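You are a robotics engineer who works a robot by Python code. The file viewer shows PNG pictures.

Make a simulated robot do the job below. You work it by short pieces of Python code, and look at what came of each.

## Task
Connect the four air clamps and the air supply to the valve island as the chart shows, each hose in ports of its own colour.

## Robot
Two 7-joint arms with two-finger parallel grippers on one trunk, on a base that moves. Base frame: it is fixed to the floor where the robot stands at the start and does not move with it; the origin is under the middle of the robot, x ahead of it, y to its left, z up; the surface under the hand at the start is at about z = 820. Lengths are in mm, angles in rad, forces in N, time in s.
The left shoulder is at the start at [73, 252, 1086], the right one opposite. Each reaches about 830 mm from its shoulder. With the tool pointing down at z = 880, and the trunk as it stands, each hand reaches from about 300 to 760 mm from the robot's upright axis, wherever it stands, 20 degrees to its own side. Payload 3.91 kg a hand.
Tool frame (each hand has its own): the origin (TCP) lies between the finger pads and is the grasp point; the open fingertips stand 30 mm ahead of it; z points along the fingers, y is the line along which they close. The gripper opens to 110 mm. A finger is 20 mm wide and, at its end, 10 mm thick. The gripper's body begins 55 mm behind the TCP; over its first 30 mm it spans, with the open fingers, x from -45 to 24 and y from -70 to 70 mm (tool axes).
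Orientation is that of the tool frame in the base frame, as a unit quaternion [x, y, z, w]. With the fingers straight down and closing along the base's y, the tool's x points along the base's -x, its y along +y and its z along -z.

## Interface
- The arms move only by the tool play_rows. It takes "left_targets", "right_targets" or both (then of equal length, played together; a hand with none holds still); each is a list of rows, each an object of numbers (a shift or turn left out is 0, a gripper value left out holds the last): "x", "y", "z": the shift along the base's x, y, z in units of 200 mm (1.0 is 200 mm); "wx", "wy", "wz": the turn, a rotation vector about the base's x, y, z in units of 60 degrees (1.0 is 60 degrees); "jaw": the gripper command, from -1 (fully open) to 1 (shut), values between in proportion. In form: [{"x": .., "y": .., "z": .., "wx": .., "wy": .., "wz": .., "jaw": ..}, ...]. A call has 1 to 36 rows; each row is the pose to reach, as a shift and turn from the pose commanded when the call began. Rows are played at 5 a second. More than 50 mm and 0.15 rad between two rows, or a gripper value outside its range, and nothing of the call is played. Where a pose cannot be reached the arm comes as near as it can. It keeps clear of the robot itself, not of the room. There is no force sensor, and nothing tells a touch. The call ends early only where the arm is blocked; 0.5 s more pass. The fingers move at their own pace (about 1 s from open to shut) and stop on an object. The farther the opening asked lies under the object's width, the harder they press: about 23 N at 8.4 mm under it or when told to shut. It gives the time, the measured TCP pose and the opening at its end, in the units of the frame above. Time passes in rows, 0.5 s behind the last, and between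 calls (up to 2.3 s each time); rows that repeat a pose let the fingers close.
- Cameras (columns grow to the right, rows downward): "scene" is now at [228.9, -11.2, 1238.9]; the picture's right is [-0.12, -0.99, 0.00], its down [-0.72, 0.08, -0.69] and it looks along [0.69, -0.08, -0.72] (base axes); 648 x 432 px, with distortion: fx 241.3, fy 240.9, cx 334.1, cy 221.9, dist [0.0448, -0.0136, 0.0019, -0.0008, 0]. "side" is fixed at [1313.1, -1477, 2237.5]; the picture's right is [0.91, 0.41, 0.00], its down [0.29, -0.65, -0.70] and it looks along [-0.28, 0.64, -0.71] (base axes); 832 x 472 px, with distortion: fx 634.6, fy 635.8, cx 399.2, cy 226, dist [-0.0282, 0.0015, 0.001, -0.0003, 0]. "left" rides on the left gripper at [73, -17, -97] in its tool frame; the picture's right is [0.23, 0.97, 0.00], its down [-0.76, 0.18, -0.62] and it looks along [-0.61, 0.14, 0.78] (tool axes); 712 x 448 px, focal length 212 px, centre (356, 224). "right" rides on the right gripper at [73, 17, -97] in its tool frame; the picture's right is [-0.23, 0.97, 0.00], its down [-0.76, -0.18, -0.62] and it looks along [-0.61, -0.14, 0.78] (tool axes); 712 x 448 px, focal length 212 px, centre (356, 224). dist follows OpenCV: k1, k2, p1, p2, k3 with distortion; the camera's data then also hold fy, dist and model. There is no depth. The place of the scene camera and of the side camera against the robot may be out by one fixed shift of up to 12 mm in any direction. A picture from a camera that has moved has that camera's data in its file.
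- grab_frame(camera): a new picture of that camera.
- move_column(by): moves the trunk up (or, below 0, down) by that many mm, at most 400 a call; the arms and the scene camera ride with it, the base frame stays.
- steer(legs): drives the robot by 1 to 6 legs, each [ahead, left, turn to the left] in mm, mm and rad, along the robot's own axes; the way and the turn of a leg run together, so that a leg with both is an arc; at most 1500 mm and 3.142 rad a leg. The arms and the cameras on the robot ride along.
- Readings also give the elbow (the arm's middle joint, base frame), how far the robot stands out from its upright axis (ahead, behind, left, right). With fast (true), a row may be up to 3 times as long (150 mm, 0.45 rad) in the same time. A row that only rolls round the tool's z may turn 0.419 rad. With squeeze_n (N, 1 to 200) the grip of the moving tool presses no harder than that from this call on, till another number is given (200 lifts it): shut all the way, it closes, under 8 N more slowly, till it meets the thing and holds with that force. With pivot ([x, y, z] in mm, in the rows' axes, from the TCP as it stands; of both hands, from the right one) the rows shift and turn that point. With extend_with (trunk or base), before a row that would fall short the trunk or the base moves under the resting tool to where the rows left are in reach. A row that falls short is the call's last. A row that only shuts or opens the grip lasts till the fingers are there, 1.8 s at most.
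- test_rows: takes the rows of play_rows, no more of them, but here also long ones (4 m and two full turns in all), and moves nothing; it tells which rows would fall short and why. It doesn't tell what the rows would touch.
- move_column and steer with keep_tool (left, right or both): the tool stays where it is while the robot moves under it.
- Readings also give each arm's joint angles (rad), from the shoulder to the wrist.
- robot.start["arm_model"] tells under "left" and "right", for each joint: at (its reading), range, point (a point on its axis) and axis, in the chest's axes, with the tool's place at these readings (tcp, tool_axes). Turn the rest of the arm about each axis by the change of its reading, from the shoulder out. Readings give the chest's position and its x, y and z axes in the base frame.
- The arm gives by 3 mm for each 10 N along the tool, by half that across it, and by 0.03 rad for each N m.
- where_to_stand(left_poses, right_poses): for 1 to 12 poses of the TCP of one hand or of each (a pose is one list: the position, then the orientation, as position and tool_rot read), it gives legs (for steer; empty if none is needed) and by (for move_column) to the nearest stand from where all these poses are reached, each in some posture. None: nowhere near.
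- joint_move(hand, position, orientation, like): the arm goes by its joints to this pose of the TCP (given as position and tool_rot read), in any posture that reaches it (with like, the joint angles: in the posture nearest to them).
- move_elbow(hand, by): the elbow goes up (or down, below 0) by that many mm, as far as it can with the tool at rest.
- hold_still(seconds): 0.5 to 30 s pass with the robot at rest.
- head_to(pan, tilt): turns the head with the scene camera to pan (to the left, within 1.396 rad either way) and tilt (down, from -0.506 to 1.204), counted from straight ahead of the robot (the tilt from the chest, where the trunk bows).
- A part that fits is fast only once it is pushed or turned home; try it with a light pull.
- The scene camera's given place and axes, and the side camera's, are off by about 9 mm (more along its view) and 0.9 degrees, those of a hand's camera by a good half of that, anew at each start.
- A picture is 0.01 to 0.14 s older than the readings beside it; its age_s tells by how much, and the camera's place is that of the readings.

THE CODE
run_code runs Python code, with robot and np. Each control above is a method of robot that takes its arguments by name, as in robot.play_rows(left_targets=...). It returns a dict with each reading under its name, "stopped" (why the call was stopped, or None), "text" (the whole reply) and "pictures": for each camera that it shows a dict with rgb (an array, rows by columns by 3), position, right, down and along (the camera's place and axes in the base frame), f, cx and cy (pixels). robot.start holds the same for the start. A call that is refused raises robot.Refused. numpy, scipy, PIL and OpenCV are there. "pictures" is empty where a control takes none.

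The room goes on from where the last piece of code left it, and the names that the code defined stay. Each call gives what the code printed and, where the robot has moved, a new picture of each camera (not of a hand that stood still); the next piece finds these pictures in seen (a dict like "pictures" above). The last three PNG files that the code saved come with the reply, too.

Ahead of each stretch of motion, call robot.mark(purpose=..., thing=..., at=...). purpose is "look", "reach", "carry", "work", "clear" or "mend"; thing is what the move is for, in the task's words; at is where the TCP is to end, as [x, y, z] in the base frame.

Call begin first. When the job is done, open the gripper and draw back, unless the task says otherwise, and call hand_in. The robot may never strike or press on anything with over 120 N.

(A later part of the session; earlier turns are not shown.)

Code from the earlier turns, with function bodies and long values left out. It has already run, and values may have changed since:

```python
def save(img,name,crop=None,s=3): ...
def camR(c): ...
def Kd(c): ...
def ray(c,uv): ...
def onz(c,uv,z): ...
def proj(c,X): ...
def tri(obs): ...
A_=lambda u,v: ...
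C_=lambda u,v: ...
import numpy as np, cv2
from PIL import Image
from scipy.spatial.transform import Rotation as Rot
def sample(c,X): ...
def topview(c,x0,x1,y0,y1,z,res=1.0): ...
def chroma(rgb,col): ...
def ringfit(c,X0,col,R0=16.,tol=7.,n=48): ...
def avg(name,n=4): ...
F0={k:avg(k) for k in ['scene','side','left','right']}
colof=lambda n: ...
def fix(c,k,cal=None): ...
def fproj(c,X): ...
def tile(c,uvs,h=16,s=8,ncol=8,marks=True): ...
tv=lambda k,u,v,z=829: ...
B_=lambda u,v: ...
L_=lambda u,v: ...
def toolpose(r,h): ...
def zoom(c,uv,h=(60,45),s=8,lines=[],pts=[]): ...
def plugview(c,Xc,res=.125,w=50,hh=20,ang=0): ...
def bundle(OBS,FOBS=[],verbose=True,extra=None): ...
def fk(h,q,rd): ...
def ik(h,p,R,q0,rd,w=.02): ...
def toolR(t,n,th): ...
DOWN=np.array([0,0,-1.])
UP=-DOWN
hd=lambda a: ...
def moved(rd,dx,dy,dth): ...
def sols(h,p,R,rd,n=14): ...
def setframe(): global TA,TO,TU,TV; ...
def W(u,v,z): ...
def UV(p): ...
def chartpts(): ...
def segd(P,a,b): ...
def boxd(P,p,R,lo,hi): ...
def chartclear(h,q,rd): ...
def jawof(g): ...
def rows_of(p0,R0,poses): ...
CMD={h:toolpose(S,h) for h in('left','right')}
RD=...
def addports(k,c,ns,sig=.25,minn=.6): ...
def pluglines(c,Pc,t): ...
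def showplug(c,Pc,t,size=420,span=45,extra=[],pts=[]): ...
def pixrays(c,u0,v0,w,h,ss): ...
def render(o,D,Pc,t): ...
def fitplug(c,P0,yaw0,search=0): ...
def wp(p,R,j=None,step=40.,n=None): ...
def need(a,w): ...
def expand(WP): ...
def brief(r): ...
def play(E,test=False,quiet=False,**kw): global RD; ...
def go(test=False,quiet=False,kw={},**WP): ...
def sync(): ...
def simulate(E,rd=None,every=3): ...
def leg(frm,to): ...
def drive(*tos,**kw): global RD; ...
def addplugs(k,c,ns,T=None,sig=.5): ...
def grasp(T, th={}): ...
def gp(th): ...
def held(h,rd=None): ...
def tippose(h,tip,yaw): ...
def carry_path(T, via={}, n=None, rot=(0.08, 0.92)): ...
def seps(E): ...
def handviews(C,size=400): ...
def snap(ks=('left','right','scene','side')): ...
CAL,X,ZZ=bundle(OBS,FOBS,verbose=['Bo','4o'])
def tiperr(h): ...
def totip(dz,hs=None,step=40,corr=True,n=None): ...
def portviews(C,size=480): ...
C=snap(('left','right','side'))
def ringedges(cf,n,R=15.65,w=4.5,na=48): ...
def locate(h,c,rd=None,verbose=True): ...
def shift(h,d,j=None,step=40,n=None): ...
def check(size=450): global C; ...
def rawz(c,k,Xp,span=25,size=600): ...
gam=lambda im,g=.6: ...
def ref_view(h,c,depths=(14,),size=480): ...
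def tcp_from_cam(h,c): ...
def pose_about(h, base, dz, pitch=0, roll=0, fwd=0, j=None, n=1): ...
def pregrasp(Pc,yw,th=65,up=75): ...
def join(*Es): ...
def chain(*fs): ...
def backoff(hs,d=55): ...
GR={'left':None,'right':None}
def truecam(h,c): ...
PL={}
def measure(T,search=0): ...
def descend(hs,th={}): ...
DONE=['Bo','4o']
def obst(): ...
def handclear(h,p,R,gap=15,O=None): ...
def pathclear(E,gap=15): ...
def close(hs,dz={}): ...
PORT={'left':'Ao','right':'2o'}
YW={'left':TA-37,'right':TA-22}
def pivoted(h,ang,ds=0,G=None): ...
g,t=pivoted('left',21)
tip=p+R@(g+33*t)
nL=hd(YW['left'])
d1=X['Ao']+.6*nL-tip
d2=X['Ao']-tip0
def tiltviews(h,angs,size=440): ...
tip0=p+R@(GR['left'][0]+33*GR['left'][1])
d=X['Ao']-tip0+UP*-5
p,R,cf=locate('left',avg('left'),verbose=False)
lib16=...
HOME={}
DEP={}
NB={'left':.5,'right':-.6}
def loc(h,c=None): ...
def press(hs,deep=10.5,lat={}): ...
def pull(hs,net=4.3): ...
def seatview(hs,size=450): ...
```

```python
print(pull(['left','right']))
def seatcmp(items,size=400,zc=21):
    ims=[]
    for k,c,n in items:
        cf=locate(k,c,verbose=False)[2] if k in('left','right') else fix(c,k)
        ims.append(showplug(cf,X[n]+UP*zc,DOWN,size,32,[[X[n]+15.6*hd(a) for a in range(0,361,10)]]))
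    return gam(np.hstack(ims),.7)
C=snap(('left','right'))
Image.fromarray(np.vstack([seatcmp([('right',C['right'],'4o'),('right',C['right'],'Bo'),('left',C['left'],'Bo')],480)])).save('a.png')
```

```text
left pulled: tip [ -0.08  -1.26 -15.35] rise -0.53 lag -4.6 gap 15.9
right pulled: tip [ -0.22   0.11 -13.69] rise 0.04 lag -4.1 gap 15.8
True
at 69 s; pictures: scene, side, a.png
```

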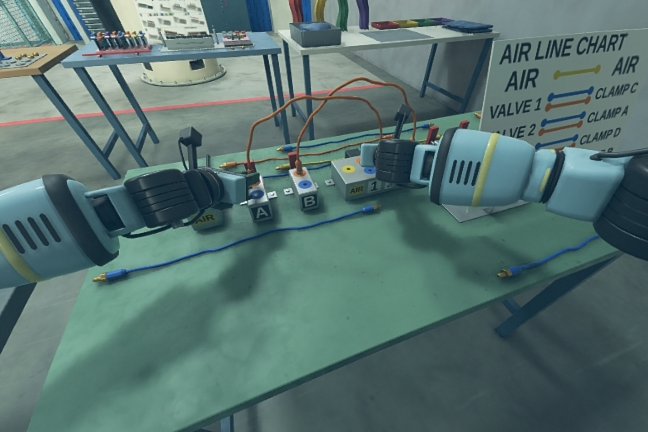

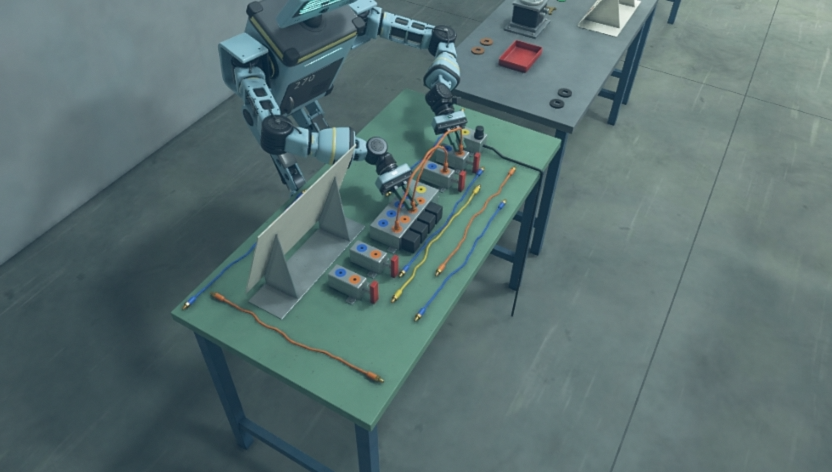

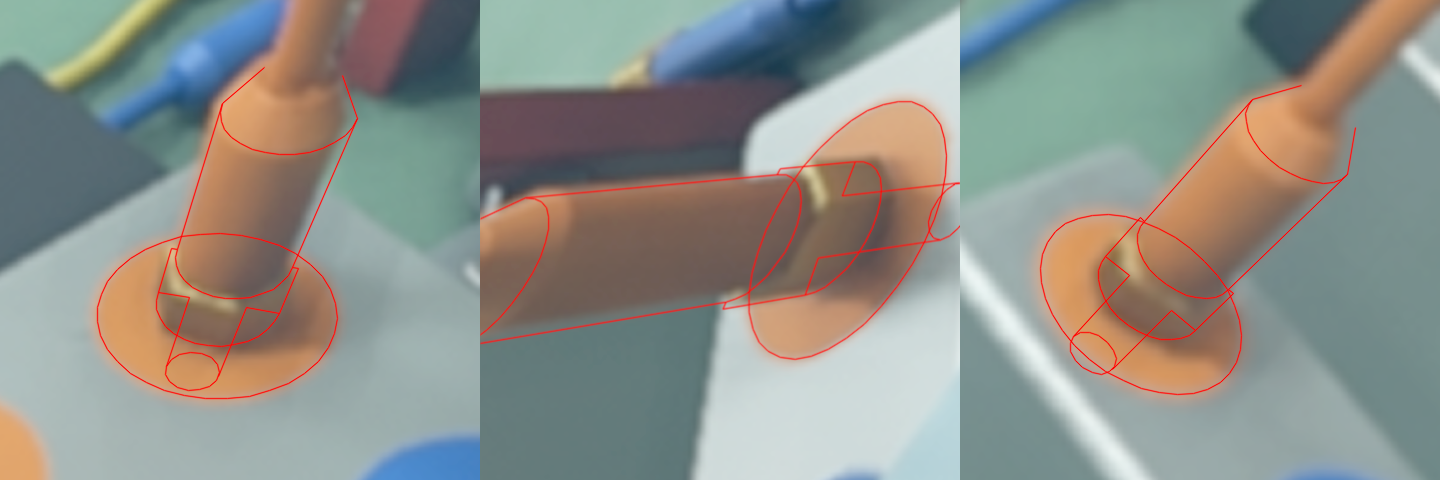

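```python
lib17=r'''
def release(hs,thing,gap=30):
    h0=hs[-1]; robot.mark(purpose='clear',thing=thing,at=(DEP[h0]['B'][0]-DEP[h0]['B'][1][:,2]*55).round(1).tolist())
    go(quiet=True,**{h:[pose_about(h,DEP[h]['B'],0,0,n=1),pose_about(h,DEP[h]['B'],0,0,j=jawof(gap),n=1)] for h in hs})
    for h in hs: GR[h]=None; DONE.append(PORT[h])
def leave_to(T,via,thing,d=55,rot=(.08,.92),hs=None):
    hs=hs or list(T)
    E=chain(lambda:backoff(hs,d),lambda:carry_path(T,via,rot=rot))
    simulate(E,every=2); pathclear({h:E[h][2:] for h in E},36)
    return E
'''
open('lib17.py','w').write(lib17); exec(lib17)
release(['left','right'],'orange hose (valve 2 to clamp A)')
T={'left':pregrasp(X['B1L'],81),'right':pregrasp(X['B1R'],-94)}
E=leave_to(T,dict(left=[W(-60,420,965)],right=[W(-65,10,960)]),'')
if play(E,test=True):
    play({h:E[h][:3] for h in E},quiet=True); Cb2=snap(('left','right'))
    robot.mark(purpose='reach',thing='blue hose (valve 4 to clamp B)',at=(T['right'][0]-UP*75).round(1).tolist())
    play({h:E[h][3:] for h in E})
    Image.fromarray(seatcmp([('left',Cb2['left'],'Ao'),('right',Cb2['right'],'2o'),('right',Cb2['right'],'4o')],480)).save('b.png')
    BIAS={'left':4.5,'right':3.5}
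    Image.fromarray(measure({'left':(X['B1L'],81),'right':(X['B1R'],-94)})).save('a.png')
```

```text
left ik err 0.0 end q [ 2.34  0.82 -1.87  1.71 -1.65  1.81 -0.53] elbow [ 548.  622. 1139.] chart {'up': 734, 'fore': 534, 'wrist': 460, 'body': 421, 'cam': 477}
right ik err 0.0 end q [ 2.29  0.14 -1.89  1.08 -1.63  1.66 -0.95] elbow [ 375. -108. 1141.] chart {'up': 198, 'fore': 66, 'wrist': 105, 'body': 68, 'cam': 107}
left {'blocks': [40, 64, 33, 44], 'lever': [177, 207, 93, 119], 'knob': [73, 103, 45, 46], 'plugs': [127, 157, 44, 70]}
right {'blocks': [54, 83, 32, 43], 'lever': [150, 161, 185, 180], 'knob': [286, 279, 334, 314], 'plugs': [99, 107, 42, 68]}
23 rows: every row is in reach
t=75.6 stopped=None
 left p=[694.4 426.9 928.7] err=[-3.24 -0.32  1.03] rot=[ 0.06  0.01 -0.05] gap=35.8 q=[2.41, 0.806, -1.957, 1.719, -1.6, 1.761, -0.525] el=[ 543.  618. 1152.]
 right p=[645.1 -55.3 928.2] err=[-0.16  0.11  0.53] rot=[-0.02 -0.07 -0.05] gap=35.8 q=[2.311, 0.131, -1.922, 1.086, -1.592, 1.644, -0.944] el=[ 376. -106. 1148.]
 base [87.8, 280.7, -0.35] chest [141.6, 262.0, 1098.4]
left plug [699.72 437.59 828.  ] off [0.63 1.2 ] yaw 83.6 true-cmd [-1.81 -0.82  1.12]
right plug [644.09 -64.78 828.  ] off [-0.52 -0.11] yaw -96.7 true-cmd [-0.13  0.23  0.84]
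at 76 s; pictures: scene, right, left, side, b.png, a.png
```

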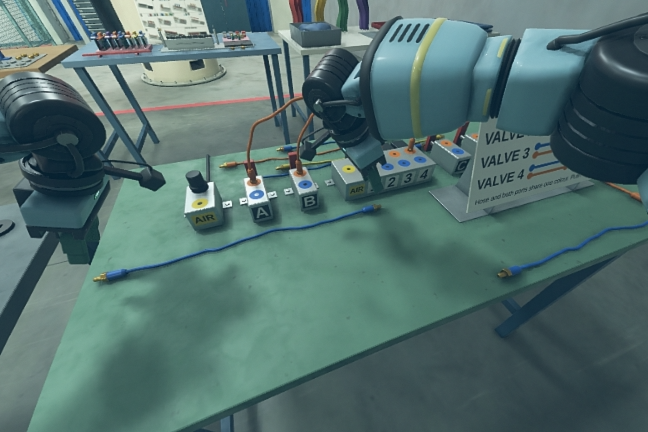

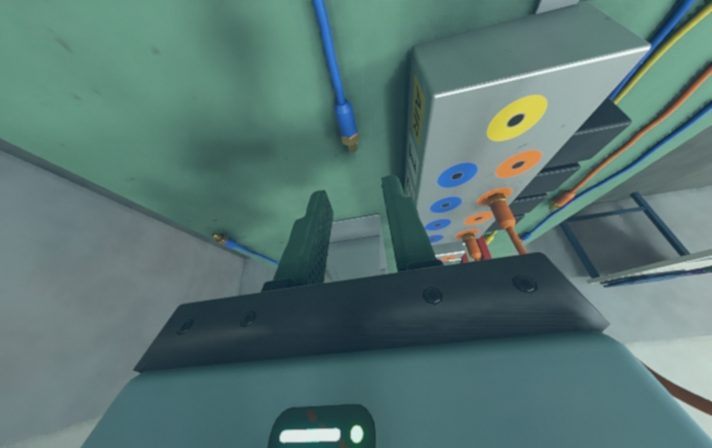

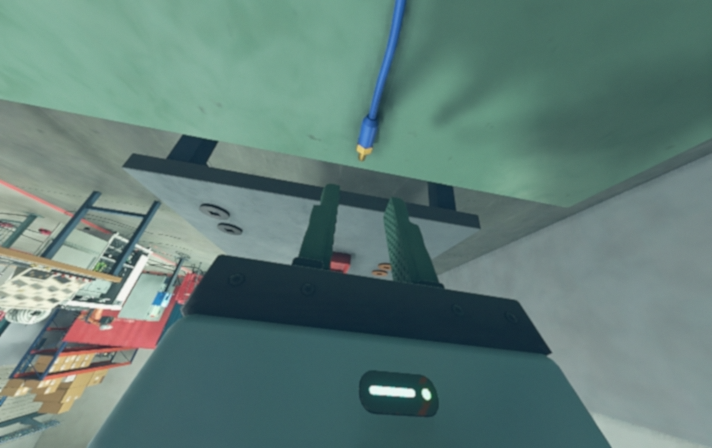

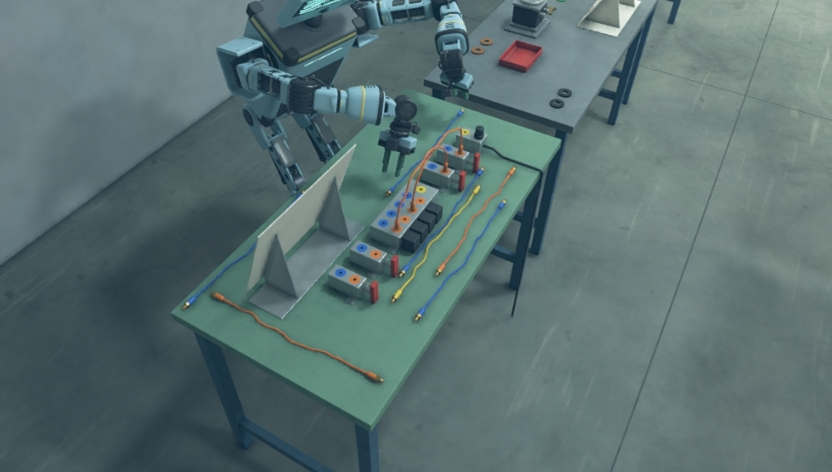

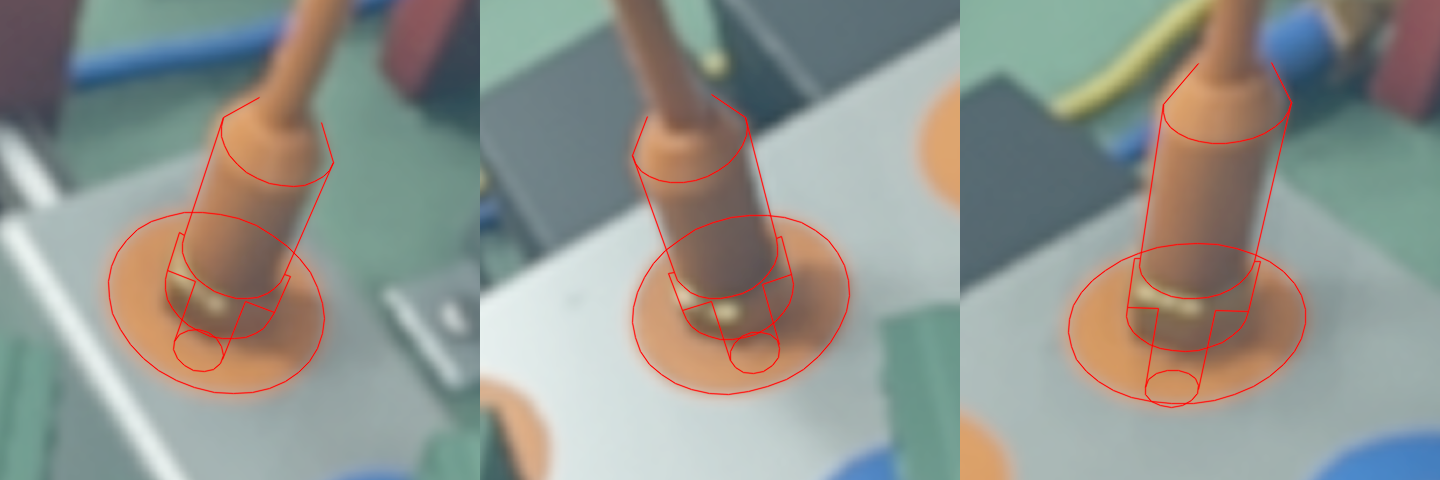

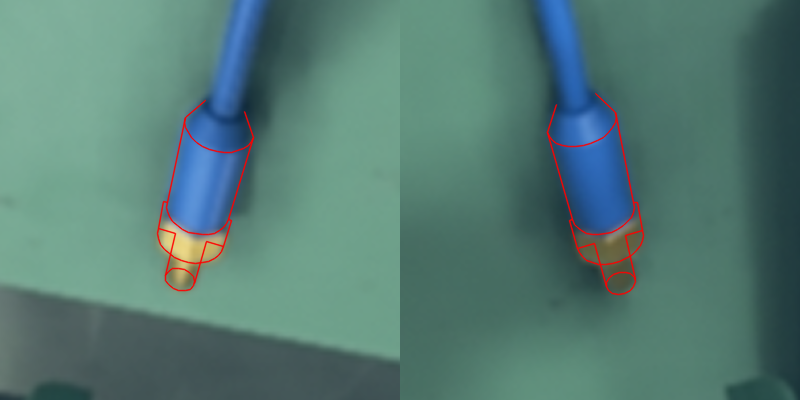

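```python
PL['left']['yaw']=82.3; PL['right']['yaw']=-95.3
b=descend(['left','right']); Image.fromarray(b).save('a.png')
def zfix(h):
    g=(PL[h]['g0']+PL[h]['g1'])/2; dn=DOWN@CMD[h][1]; below=(np.array([10,0,30])-g)@dn   # finger corner under the plug's axis
    return float(np.clip(below-6.9,-2.5,0)) if below<6.3 else 0.
dz={h:zfix(h) for h in('left','right')}; print(dz)
close(['left','right'],dz)
```

```text
t=77.0 stopped=None
 left p=[698.  425.6 852.2] err=[-1.68  0.85  0.72] rot=[-0.11  0.16  0.26] gap=35.8 q=[2.265, 0.777, -2.004, 1.674, -1.682, 1.634, -0.469] el=[ 555.  610. 1120.]
 right p=[645.1 -51.7 852.7] err=[-0.31  0.59  1.02] rot=[-0.03 -0.12  0.26] gap=35.8 q=[2.189, 0.099, -1.986, 1.049, -1.634, 1.536, -0.883] el=[ 384. -100. 1105.]
 base [87.8, 280.7, -0.35] chest [141.2, 262.9, 1100.4]
left in hand by pose [-1.19  0.52 27.24] by sight [-0.81  0.08 28.07] t [-0.91 -0.    0.42] corner z 820.8 yaw2 84.1
right in hand by pose [-2.01  0.33 27.69] by sight [-1.25  0.85 29.32] t [-0.91 -0.    0.42] corner z 820.8 yaw2 -96.7
{'left': 0.0, 'right': -0.6296932946880602}
left gap 12.8 [-1.    0.   27.65]
right gap 12.8 [-1.9   0.   27.93]
at 78 s; pictures: scene, right, left, side, a.png
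```

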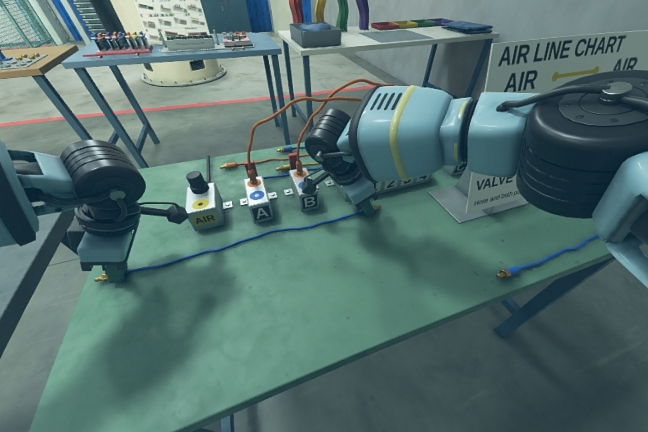

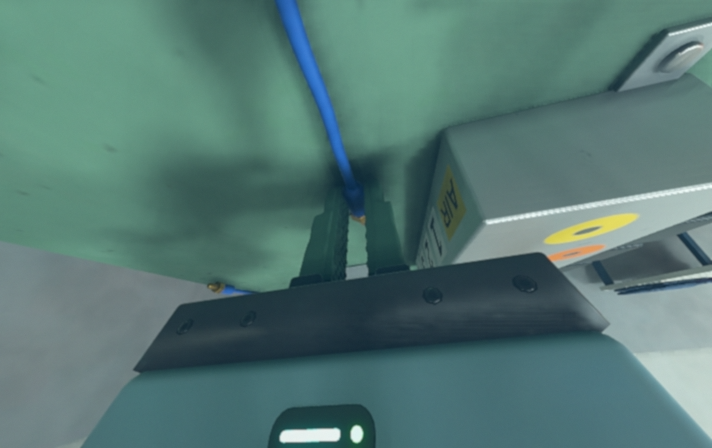

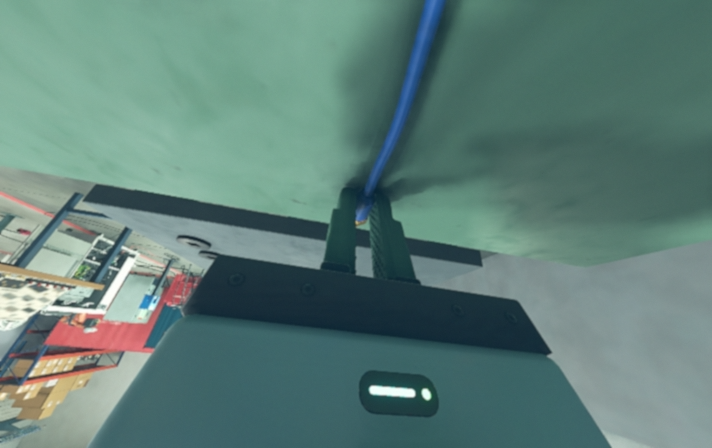

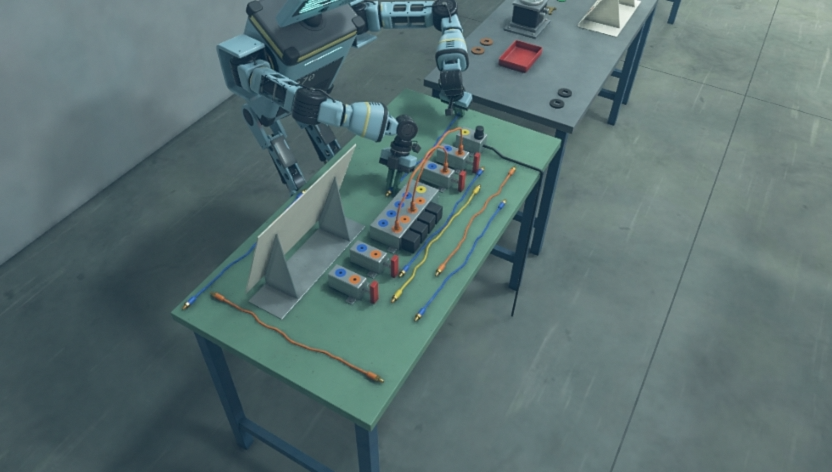

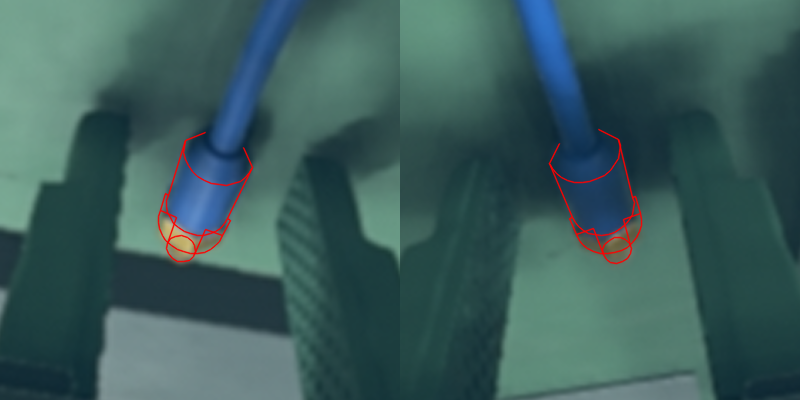

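```python
PORT={'left':'Bb','right':'4b'}; YW={'left':TA-32,'right':TA-45}
T={h:tippose(h,X[PORT[h]]+UP*12,YW[h]) for h in PORT}
E=carry_path(T,dict(left=[W(-90,495,905),W(-75,350,965),W(-20,205,955)],right=[W(-88,48,905),W(-70,-5,965),W(-18,-110,955)]),rot=(.12,.85))
seps(E); simulate(E,every=2); pathclear(E)
Et=chain(lambda:E,lambda:expand({h:[shift(h,[0,0,-35],n=2)] for h in PORT})); simulate({h:Et[h][-3:] for h in Et},every=1)
ok=play(Et,test=True)
```

```text
plug sep [502. 490. 474. 453. 422. 387. 355. 333. 320. 314. 311. 310. 310.] min wrist 277 min cam 249
left ik err 0.0 end q [ 1.94  0.4  -1.59  1.66 -2.82  0.99  1.35] elbow [ 573.  482. 1038.] chart {'up': 655, 'fore': 407, 'wrist': 324, 'body': 286, 'cam': 344}
right ik err 0.0 end q [ 2.09  0.53 -1.79  1.37 -2.71  1.31  1.7 ] elbow [ 305. -218. 1080.] chart {'up': 194, 'fore': 44, 'wrist': 45, 'body': 17, 'cam': 38}
left {'blocks': [45, 66, 36, 46], 'lever': [141, 169, 93, 114], 'knob': [92, 91, 122, 133], 'plugs': [76, 104, 30, 55]}
right {'blocks': [32, 52, 37, 36], 'lever': [128, 131, 146, 173], 'knob': [269, 255, 330, 305], 'plugs': [55, 76, 27, 50]}
left ik err 0.21 end q [ 2.3   0.25 -2.18  1.63 -2.84  0.83  1.95] elbow [ 569.  437. 1139.] chart {'up': 615, 'fore': 395, 'wrist': 324, 'body': 286, 'cam': 344}
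right ik err 0.0 end q [ 1.93  0.53 -1.64  1.34 -2.84  1.32  1.65] elbow [ 303. -215. 1037.] chart {'up': 202, 'fore': 38, 'wrist': 49, 'body': 25, 'cam': 40}
28 rows: every row is in reach
at 78 s; pictures: scene, side
```

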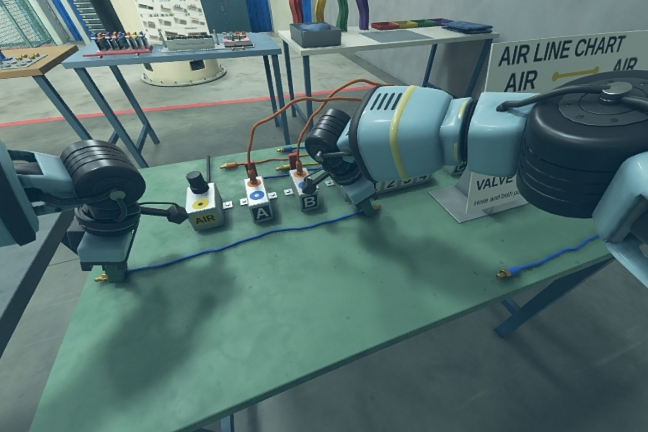

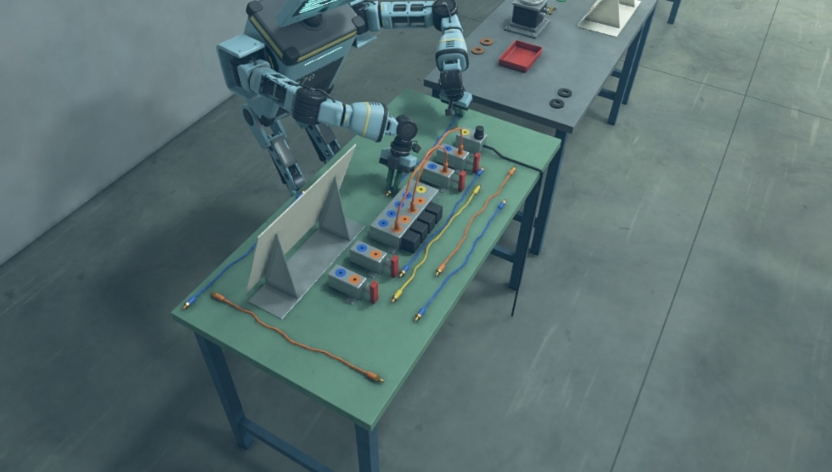

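```python
YW={'left':TA-44,'right':TA-49}
T={h:tippose(h,X[PORT[h]]+UP*12,YW[h]) for h in PORT}
E=carry_path(T,dict(left=[W(-90,495,905),W(-75,350,960),W(-18,210,950)],right=[W(-88,48,905),W(-62,0,960),W(-10,-102,946)]),rot=(.1,.8))
seps(E); simulate(E,every=2); pathclear(E)
Et=chain(lambda:E,lambda:expand({h:[shift(h,[0,0,-35],n=2)] for h in PORT})); simulate({h:Et[h][-3:] for h in Et},every=1)
def hover():
    for h in PORT:
        p,R,cf,te=loc(h); print(h,'tip',te,'true-cmd',p-CMD[h][0])
    check()
if play(Et,test=True):
    robot.mark(purpose='carry',thing='blue hose (valve 4 to clamp B)',at=T['right'][0].round(1).tolist())
    play(E); check(); print(chartclear('right',RD['right_joint angles'],RD))
```

```text
plug sep [502. 492. 478. 459. 432. 398. 365. 339. 323. 314. 311. 309. 310. 310.] min wrist 298 min cam 253
left ik err 0.0 end q [ 1.87  0.47 -1.48  1.65 -2.69  0.75  1.06] elbow [ 570.  509. 1020.] chart {'up': 681, 'fore': 436, 'wrist': 346, 'body': 305, 'cam': 357}
right ik err 0.0 end q [ 2.11  0.48 -1.82  1.32 -2.67  1.36  1.74] elbow [ 316. -207. 1085.] chart {'up': 194, 'fore': 47, 'wrist': 57, 'body': 32, 'cam': 45}
left {'blocks': [40, 53, 36, 46], 'lever': [120, 146, 91, 108], 'knob': [92, 91, 120, 129], 'plugs': [55, 82, 27, 50]}
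right {'blocks': [32, 50, 37, 36], 'lever': [129, 131, 146, 173], 'knob': [270, 255, 331, 307], 'plugs': [48, 76, 26, 48]}
left ik err 0.0 end q [ 1.73  0.46 -1.39  1.62 -2.77  0.74  0.99] elbow [559. 507. 981.] chart {'up': 678, 'fore': 435, 'wrist': 346, 'body': 305, 'cam': 357}
right ik err 0.0 end q [ 1.92  0.49 -1.62  1.29 -2.84  1.38  1.67] elbow [ 312. -204. 1034.] chart {'up': 193, 'fore': 42, 'wrist': 57, 'body': 32, 'cam': 45}
30 rows: every row is in reach
t=83.9 stopped=None
 left p=[724.1  69.6 932. ] err=[-1.4  -1.65 -0.46] rot=[-0.31  0.04 -0.26] gap=12.8 q=[1.932, 0.476, -1.564, 1.656, -2.698, 0.73, 1.14] el=[ 572.  509. 1033.]
 right p=[ 694.7 -236.   933. ] err=[ 1.57  0.13 -0.42] rot=[0.04 0.26 0.2 ] gap=12.8 q=[2.145, 0.476, -1.873, 1.323, -2.634, 1.344, 1.758] el=[ 322. -204. 1092.]
 base [87.8, 280.7, -0.35] chest [142.1, 262.7, 1097.7]
left true-cmd [-1.48 -1.76 -0.34]  tip [-1.71 -2.   11.68] gap 12.8
right true-cmd [0.54 1.31 0.37]  tip [ 0.34  1.3  12.31] gap 12.8
{'up': 205, 'fore': 47, 'wrist': 59, 'body': 34, 'cam': 47}
at 84 s; pictures: scene, right, left, side, a.png
```

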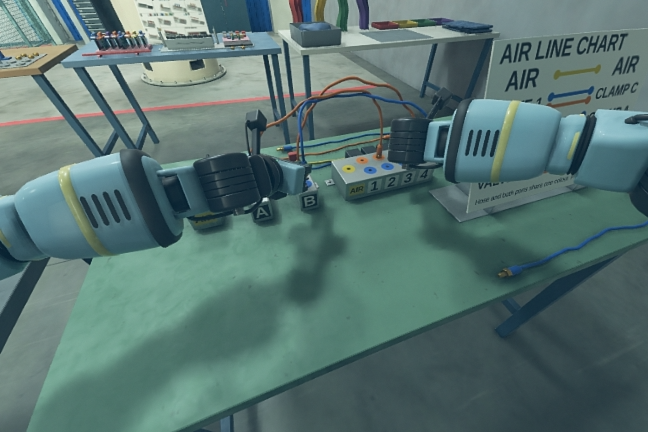

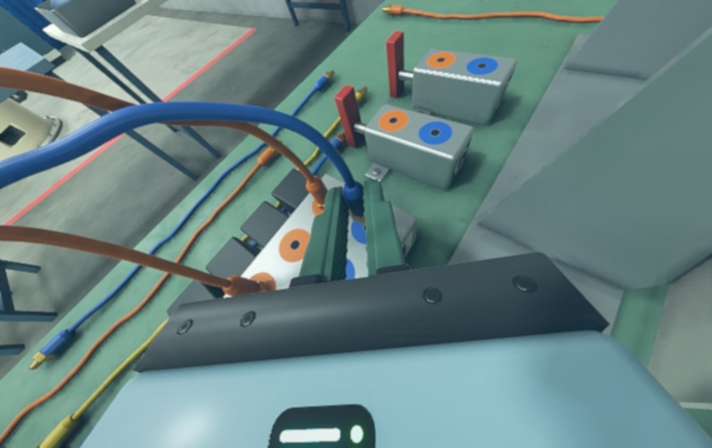

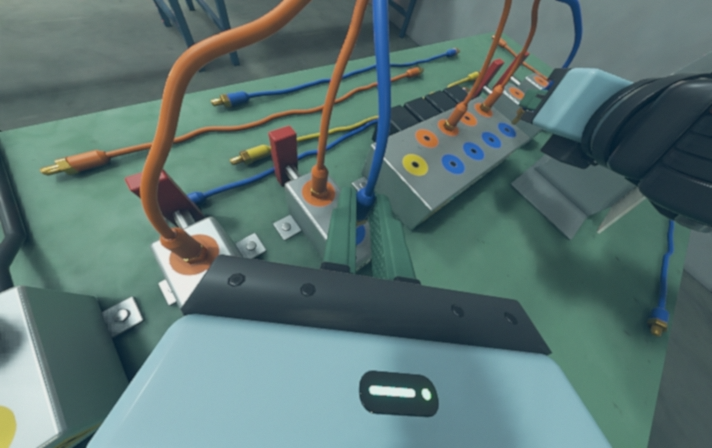

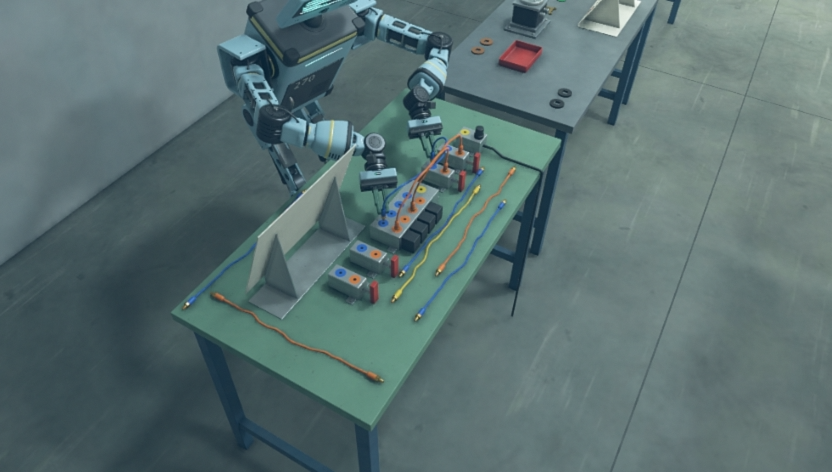

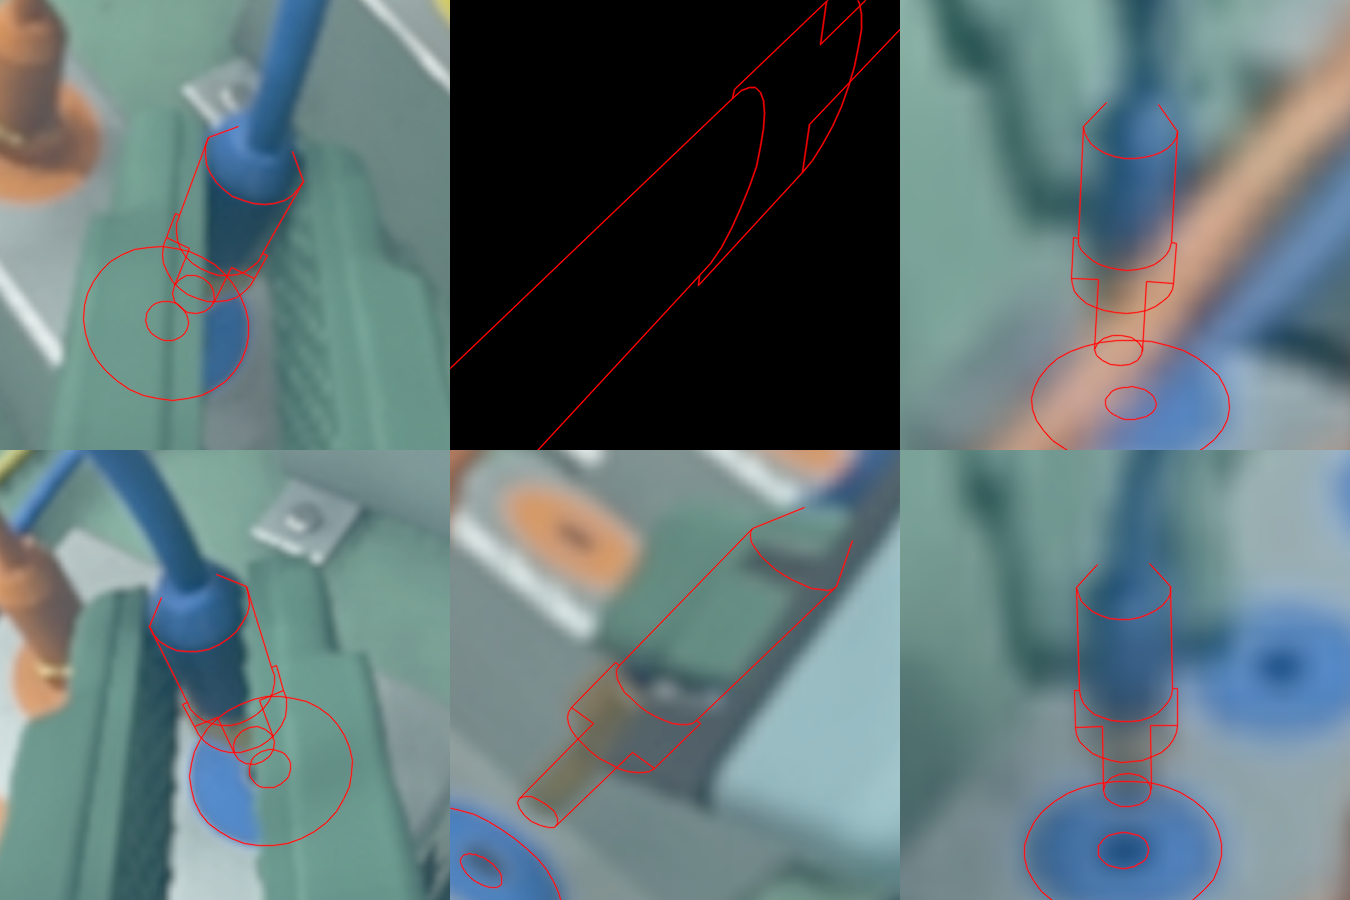

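```python
robot.mark(purpose='work',thing='blue hose into valve 4 and clamp B',at=(CMD['right'][0]-UP*25).round(1).tolist())
press(['left','right'])
a=seatview(['left','right'])
if all(DEP[h]['press']<-10.3 for h in PORT):
    print(pull(['left','right'])); a=np.vstack([a,seatview(['left','right'])])
Image.fromarray(a).save('a.png')
```

```text
left pressed: tip [  0.09  -0.41 -14.34] lag 7.7 gap 12.8 q5 -2.759
right pressed: tip [ -0.08   0.22 -13.56] lag 8.4 gap 12.8 q5 -2.669
left pulled: tip [ -0.02  -0.22 -14.31] rise 0.03 lag -4.0 gap 12.8
right pulled: tip [ -0.1    0.28 -13.49] rise 0.07 lag -4.1 gap 13.0
True
at 87 s; pictures: scene, right, left, side, a.png
```

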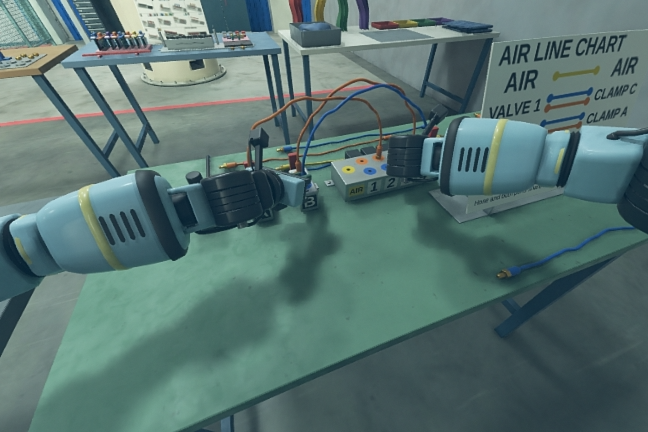

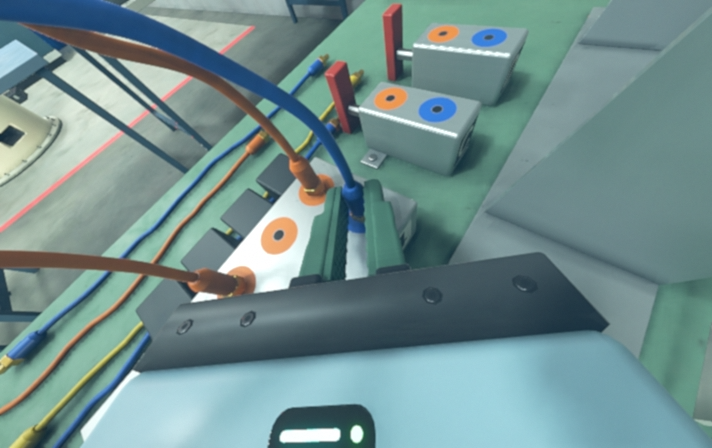

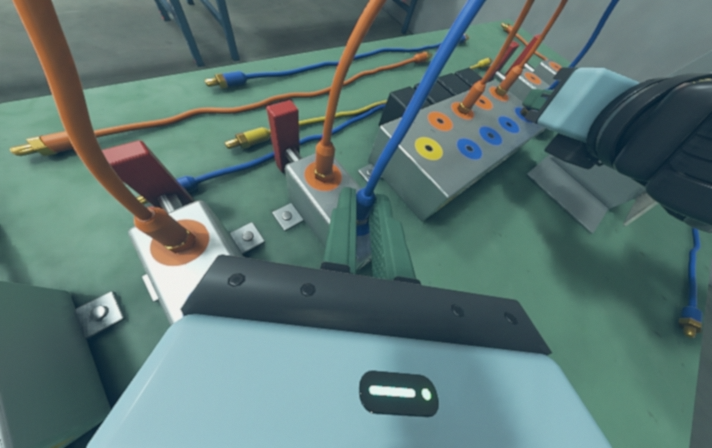

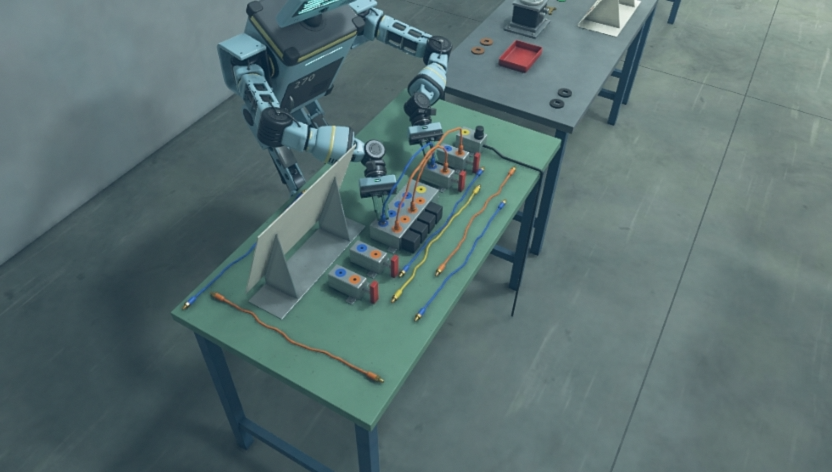

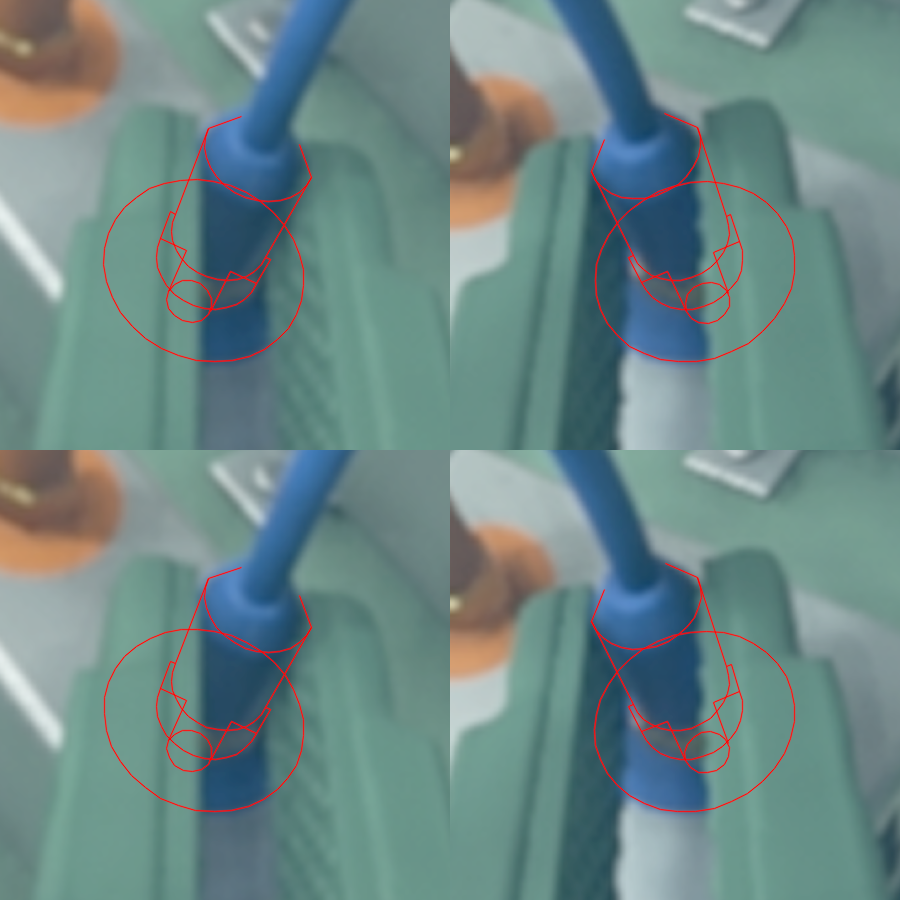

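```python
release(['left','right'],'blue hose (valve 4 to clamp B)')
def tobase(pose,frm,to):
    # a pose meant for the stand 'to', as it must be held at the stand 'frm'
    Q=Rot.from_rotvec([0,0,frm[2]-to[2]]).as_matrix()
    return (Q@(pose[0]-[to[0],to[1],0])+[frm[0],frm[1],0],Q@pose[1])+tuple(pose[2:])
ST1=(88,280,-.35); ST2=(-80,-419,-.108)
T2={'left':pregrasp(X['B2L'],82),'right':pregrasp(X['B2R'],-97)}
T={h:tobase(T2[h],RD['robot x, y, heading'],ST2) for h in T2}; print({h:UV(T[h][0]) for h in T})
E=leave_to(T,dict(left=[W(-100,330,965)],right=[W(-85,-25,965),W(-200,0,955)]) if False else dict(left=[W(-85,285,965),W(-140,380,950)],right=[W(-85,-25,965),W(-200,0,950)]),'')
if play(E,test=True):
    play({h:E[h][:3] for h in E},quiet=True); Cb3=snap(('left','right'))
    robot.mark(purpose='reach',thing='blue hose (valve 2 to clamp A)',at=(T2['right'][0]-UP*75).round(1).tolist())
    play({h:E[h][3:] for h in E},quiet=True)
    Image.fromarray(seatcmp([('left',Cb3['left'],'Bb'),('right',Cb3['right'],'4b'),('right',Cb3['right'],'4o')],480)).save('b.png')
    drive(ST2)
    Image.fromarray(measure({'left':(X['B2L'],82),'right':(X['B2R'],-97)},4)).save('a.png')
```

```text
{'left': array([-189.83,  455.15,  927.67]), 'right': array([-305.75,  -13.9 ,  927.67])}
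left ik err 0.0 end q [ 2.39  0.71 -1.88  2.09 -1.56  1.78 -0.28] elbow [ 557.  588. 1159.] chart {'up': 714, 'fore': 476, 'wrist': 380, 'body': 338, 'cam': 389}
right ik err 0.0 end q [ 2.41  0.7  -1.9   2.08 -1.53  1.77 -0.23] elbow [ 253. -250. 1165.] chart {'up': 212, 'fore': 83, 'wrist': 80, 'body': 39, 'cam': 61}
left {'blocks': [62, 86, 46, 50], 'lever': [160, 188, 128, 137], 'knob': [118, 135, 141, 140], 'plugs': [99, 129, 45, 72]}
right {'blocks': [49, 68, 39, 50], 'lever': [203, 210, 203, 229], 'knob': [349, 340, 393, 384], 'plugs': [97, 127, 45, 67]}
24 rows: every row is in reach
t=100.6 stopped=None
 left p=[ 386.6 -221.1  927.4] err=[0. 0. 0.] rot=[0. 0. 0.] gap=35.9 q=[2.477, 0.688, -1.974, 2.087, -1.513, 1.716, -0.276] el=[ 298.  -14. 1178.]
 right p=[ 349.8 -702.9  929.7] err=[0. 0. 0.] rot=[0. 0. 0.] gap=36.1 q=[2.45, 0.686, -1.943, 2.077, -1.506, 1.74, -0.23] el=[ 233. -898. 1171.]
 base [-64.9, -431.0, -0.073] chest [-12.5, -435.6, 1100.7]
left plug [ 384.58 -213.03  828.  ] off [0.11 0.82] yaw 83.3 true-cmd [ 0.03 -0.27  1.03]
right plug [ 326.64 -716.55  828.  ] off [-1.97 -4.1 ] yaw -96.9 true-cmd [ 0.08  0.28 -0.3 ]
at 101 s; pictures: scene, right, left, side, b.png, a.png
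```

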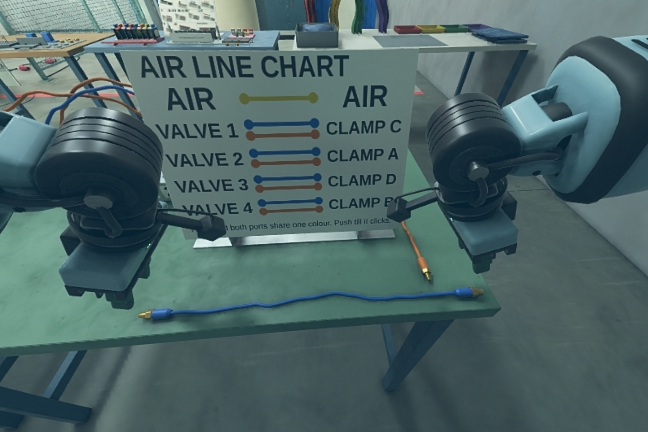

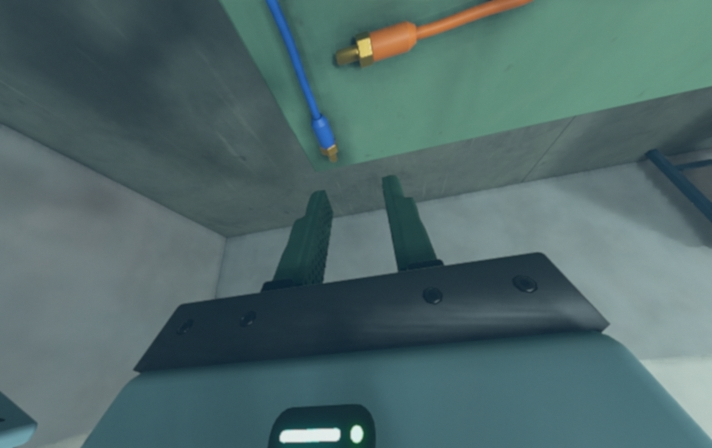

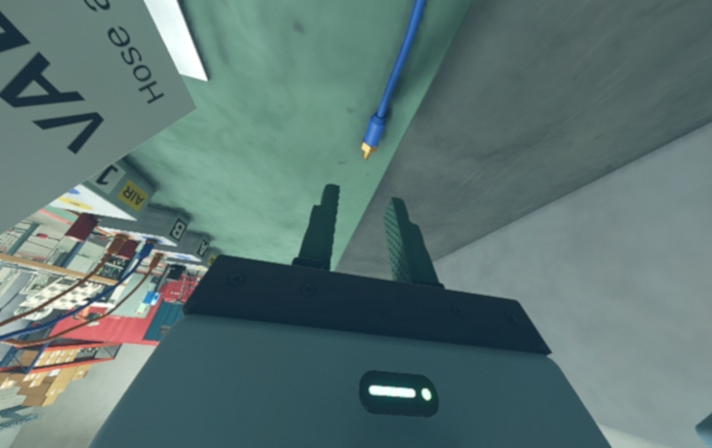

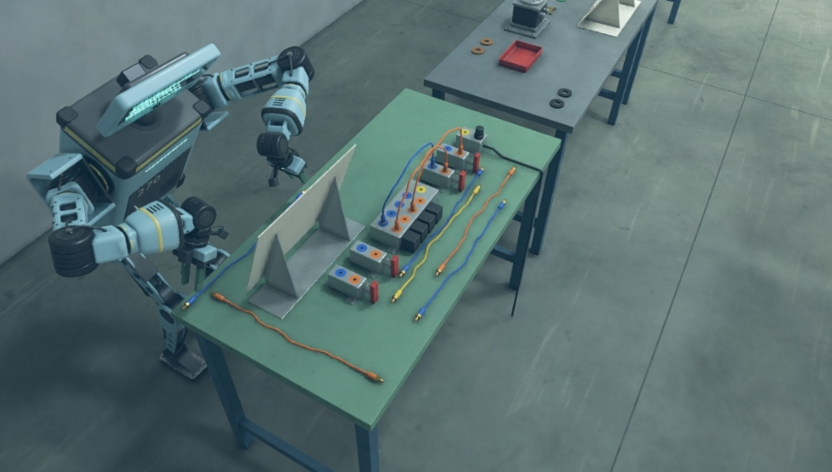

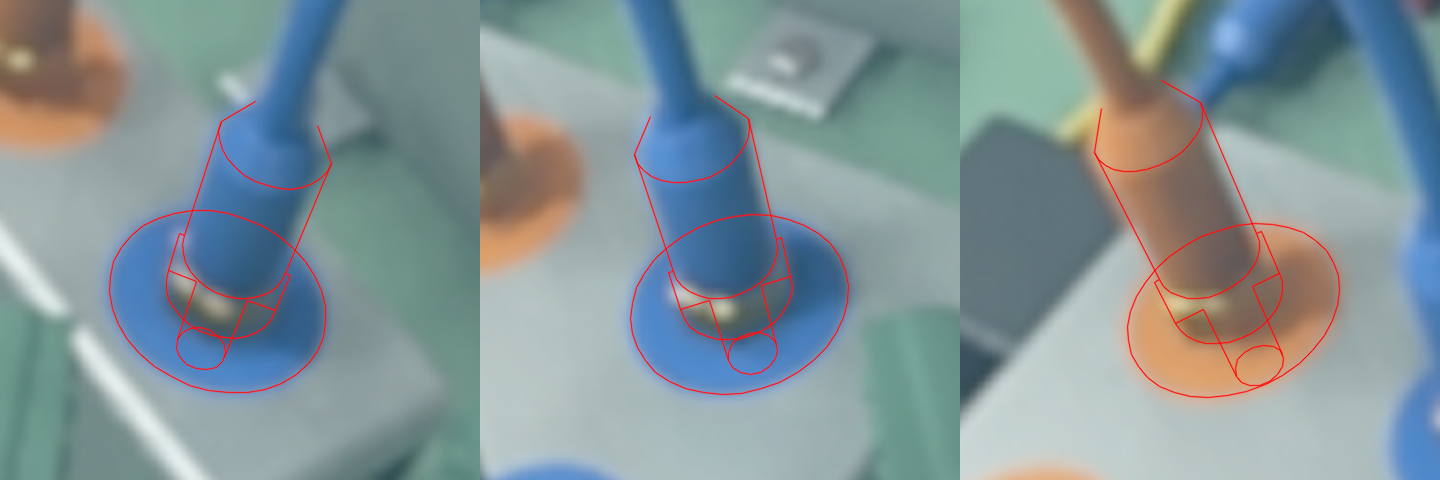

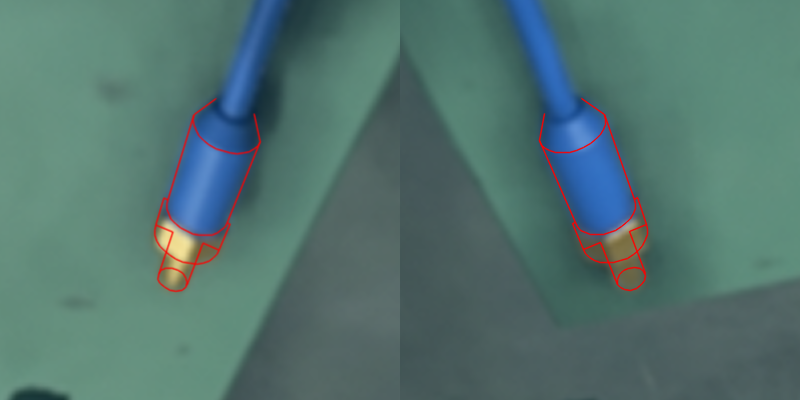

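```python
PL['left']['yaw']=82.5; PL['right']['yaw']=-96.8
b=descend(['left','right']); Image.fromarray(b).save('a.png')
dz={h:zfix(h) for h in('left','right')}; print(dz)
close(['left','right'],dz)
sW=avg('scene'); cf=fix(sW,'scene')
for uv in[(648,283),(560,200),(600,240)]: print('wall floor',uv,onz(cf,uv,0))
sd=fix(F0['side'],'side')
for uv in[(0,258),(170,142),(325,30),(360,3),(512,316),(535,255),(243,447),(612,123)]: print('side floor',uv,onz(sd,uv,0))
```

```text
t=102.1 stopped=None
 left p=[ 383.9 -224.8  852. ] err=[1.14 1.63 0.46] rot=[ 0.22  0.03 -0.21] gap=35.9 q=[2.323, 0.648, -2.04, 2.08, -1.677, 1.623, -0.223] el=[ 308.  -24. 1136.]
 right p=[ 331.  -702.5  850.6] err=[ 2.93  1.63 -1.87] rot=[-0.22 -0.14  0.1 ] gap=36.0 q=[2.313, 0.677, -2.033, 2.124, -1.655, 1.641, -0.105] el=[ 242. -895. 1133.]
 base [-64.9, -430.7, -0.073] chest [-13.4, -434.2, 1099.3]
left in hand by pose [-1.31  0.62 27.43] by sight [-0.84  0.28 28.44] t [-0.9   0.    0.43] corner z 820.9 yaw2 83.6
right in hand by pose [-2.77 -1.33 27.54] by sight [-2.08 -1.51 29.  ] t [-0.9  -0.    0.43] corner z 820.3 yaw2 -97.0
{'left': 0.0, 'right': 0.0}
left gap 13.0 [-1.07  0.   27.94]
right gap 12.4 [-2.43  0.   28.27]
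wall floor (648, 283) [  552.05 -2291.03     0.  ]
wall floor (560, 200) [ 1243.58 -2390.57     0.  ]
wall floor (600, 240) [  859.69 -2317.54     0.  ]
side floor (0, 258) [-1243.34  -431.86     0.  ]
side floor (170, 142) [-1072.49   622.51     0.  ]
side floor (325, 30) [-896.54 2131.65    0.  ]
side floor (360, 3) [-858.  2612.6    0. ]
side floor (512, 316) [1075.2   244.45    0.  ]
side floor (535, 255) [1069.02  633.42    0.  ]
side floor (243, 447) [ 347.82 -739.33    0.  ]
side floor (612, 123) [1200.42 1850.65    0.  ]
at 103 s; pictures: scene, right, left, side, a.png
```

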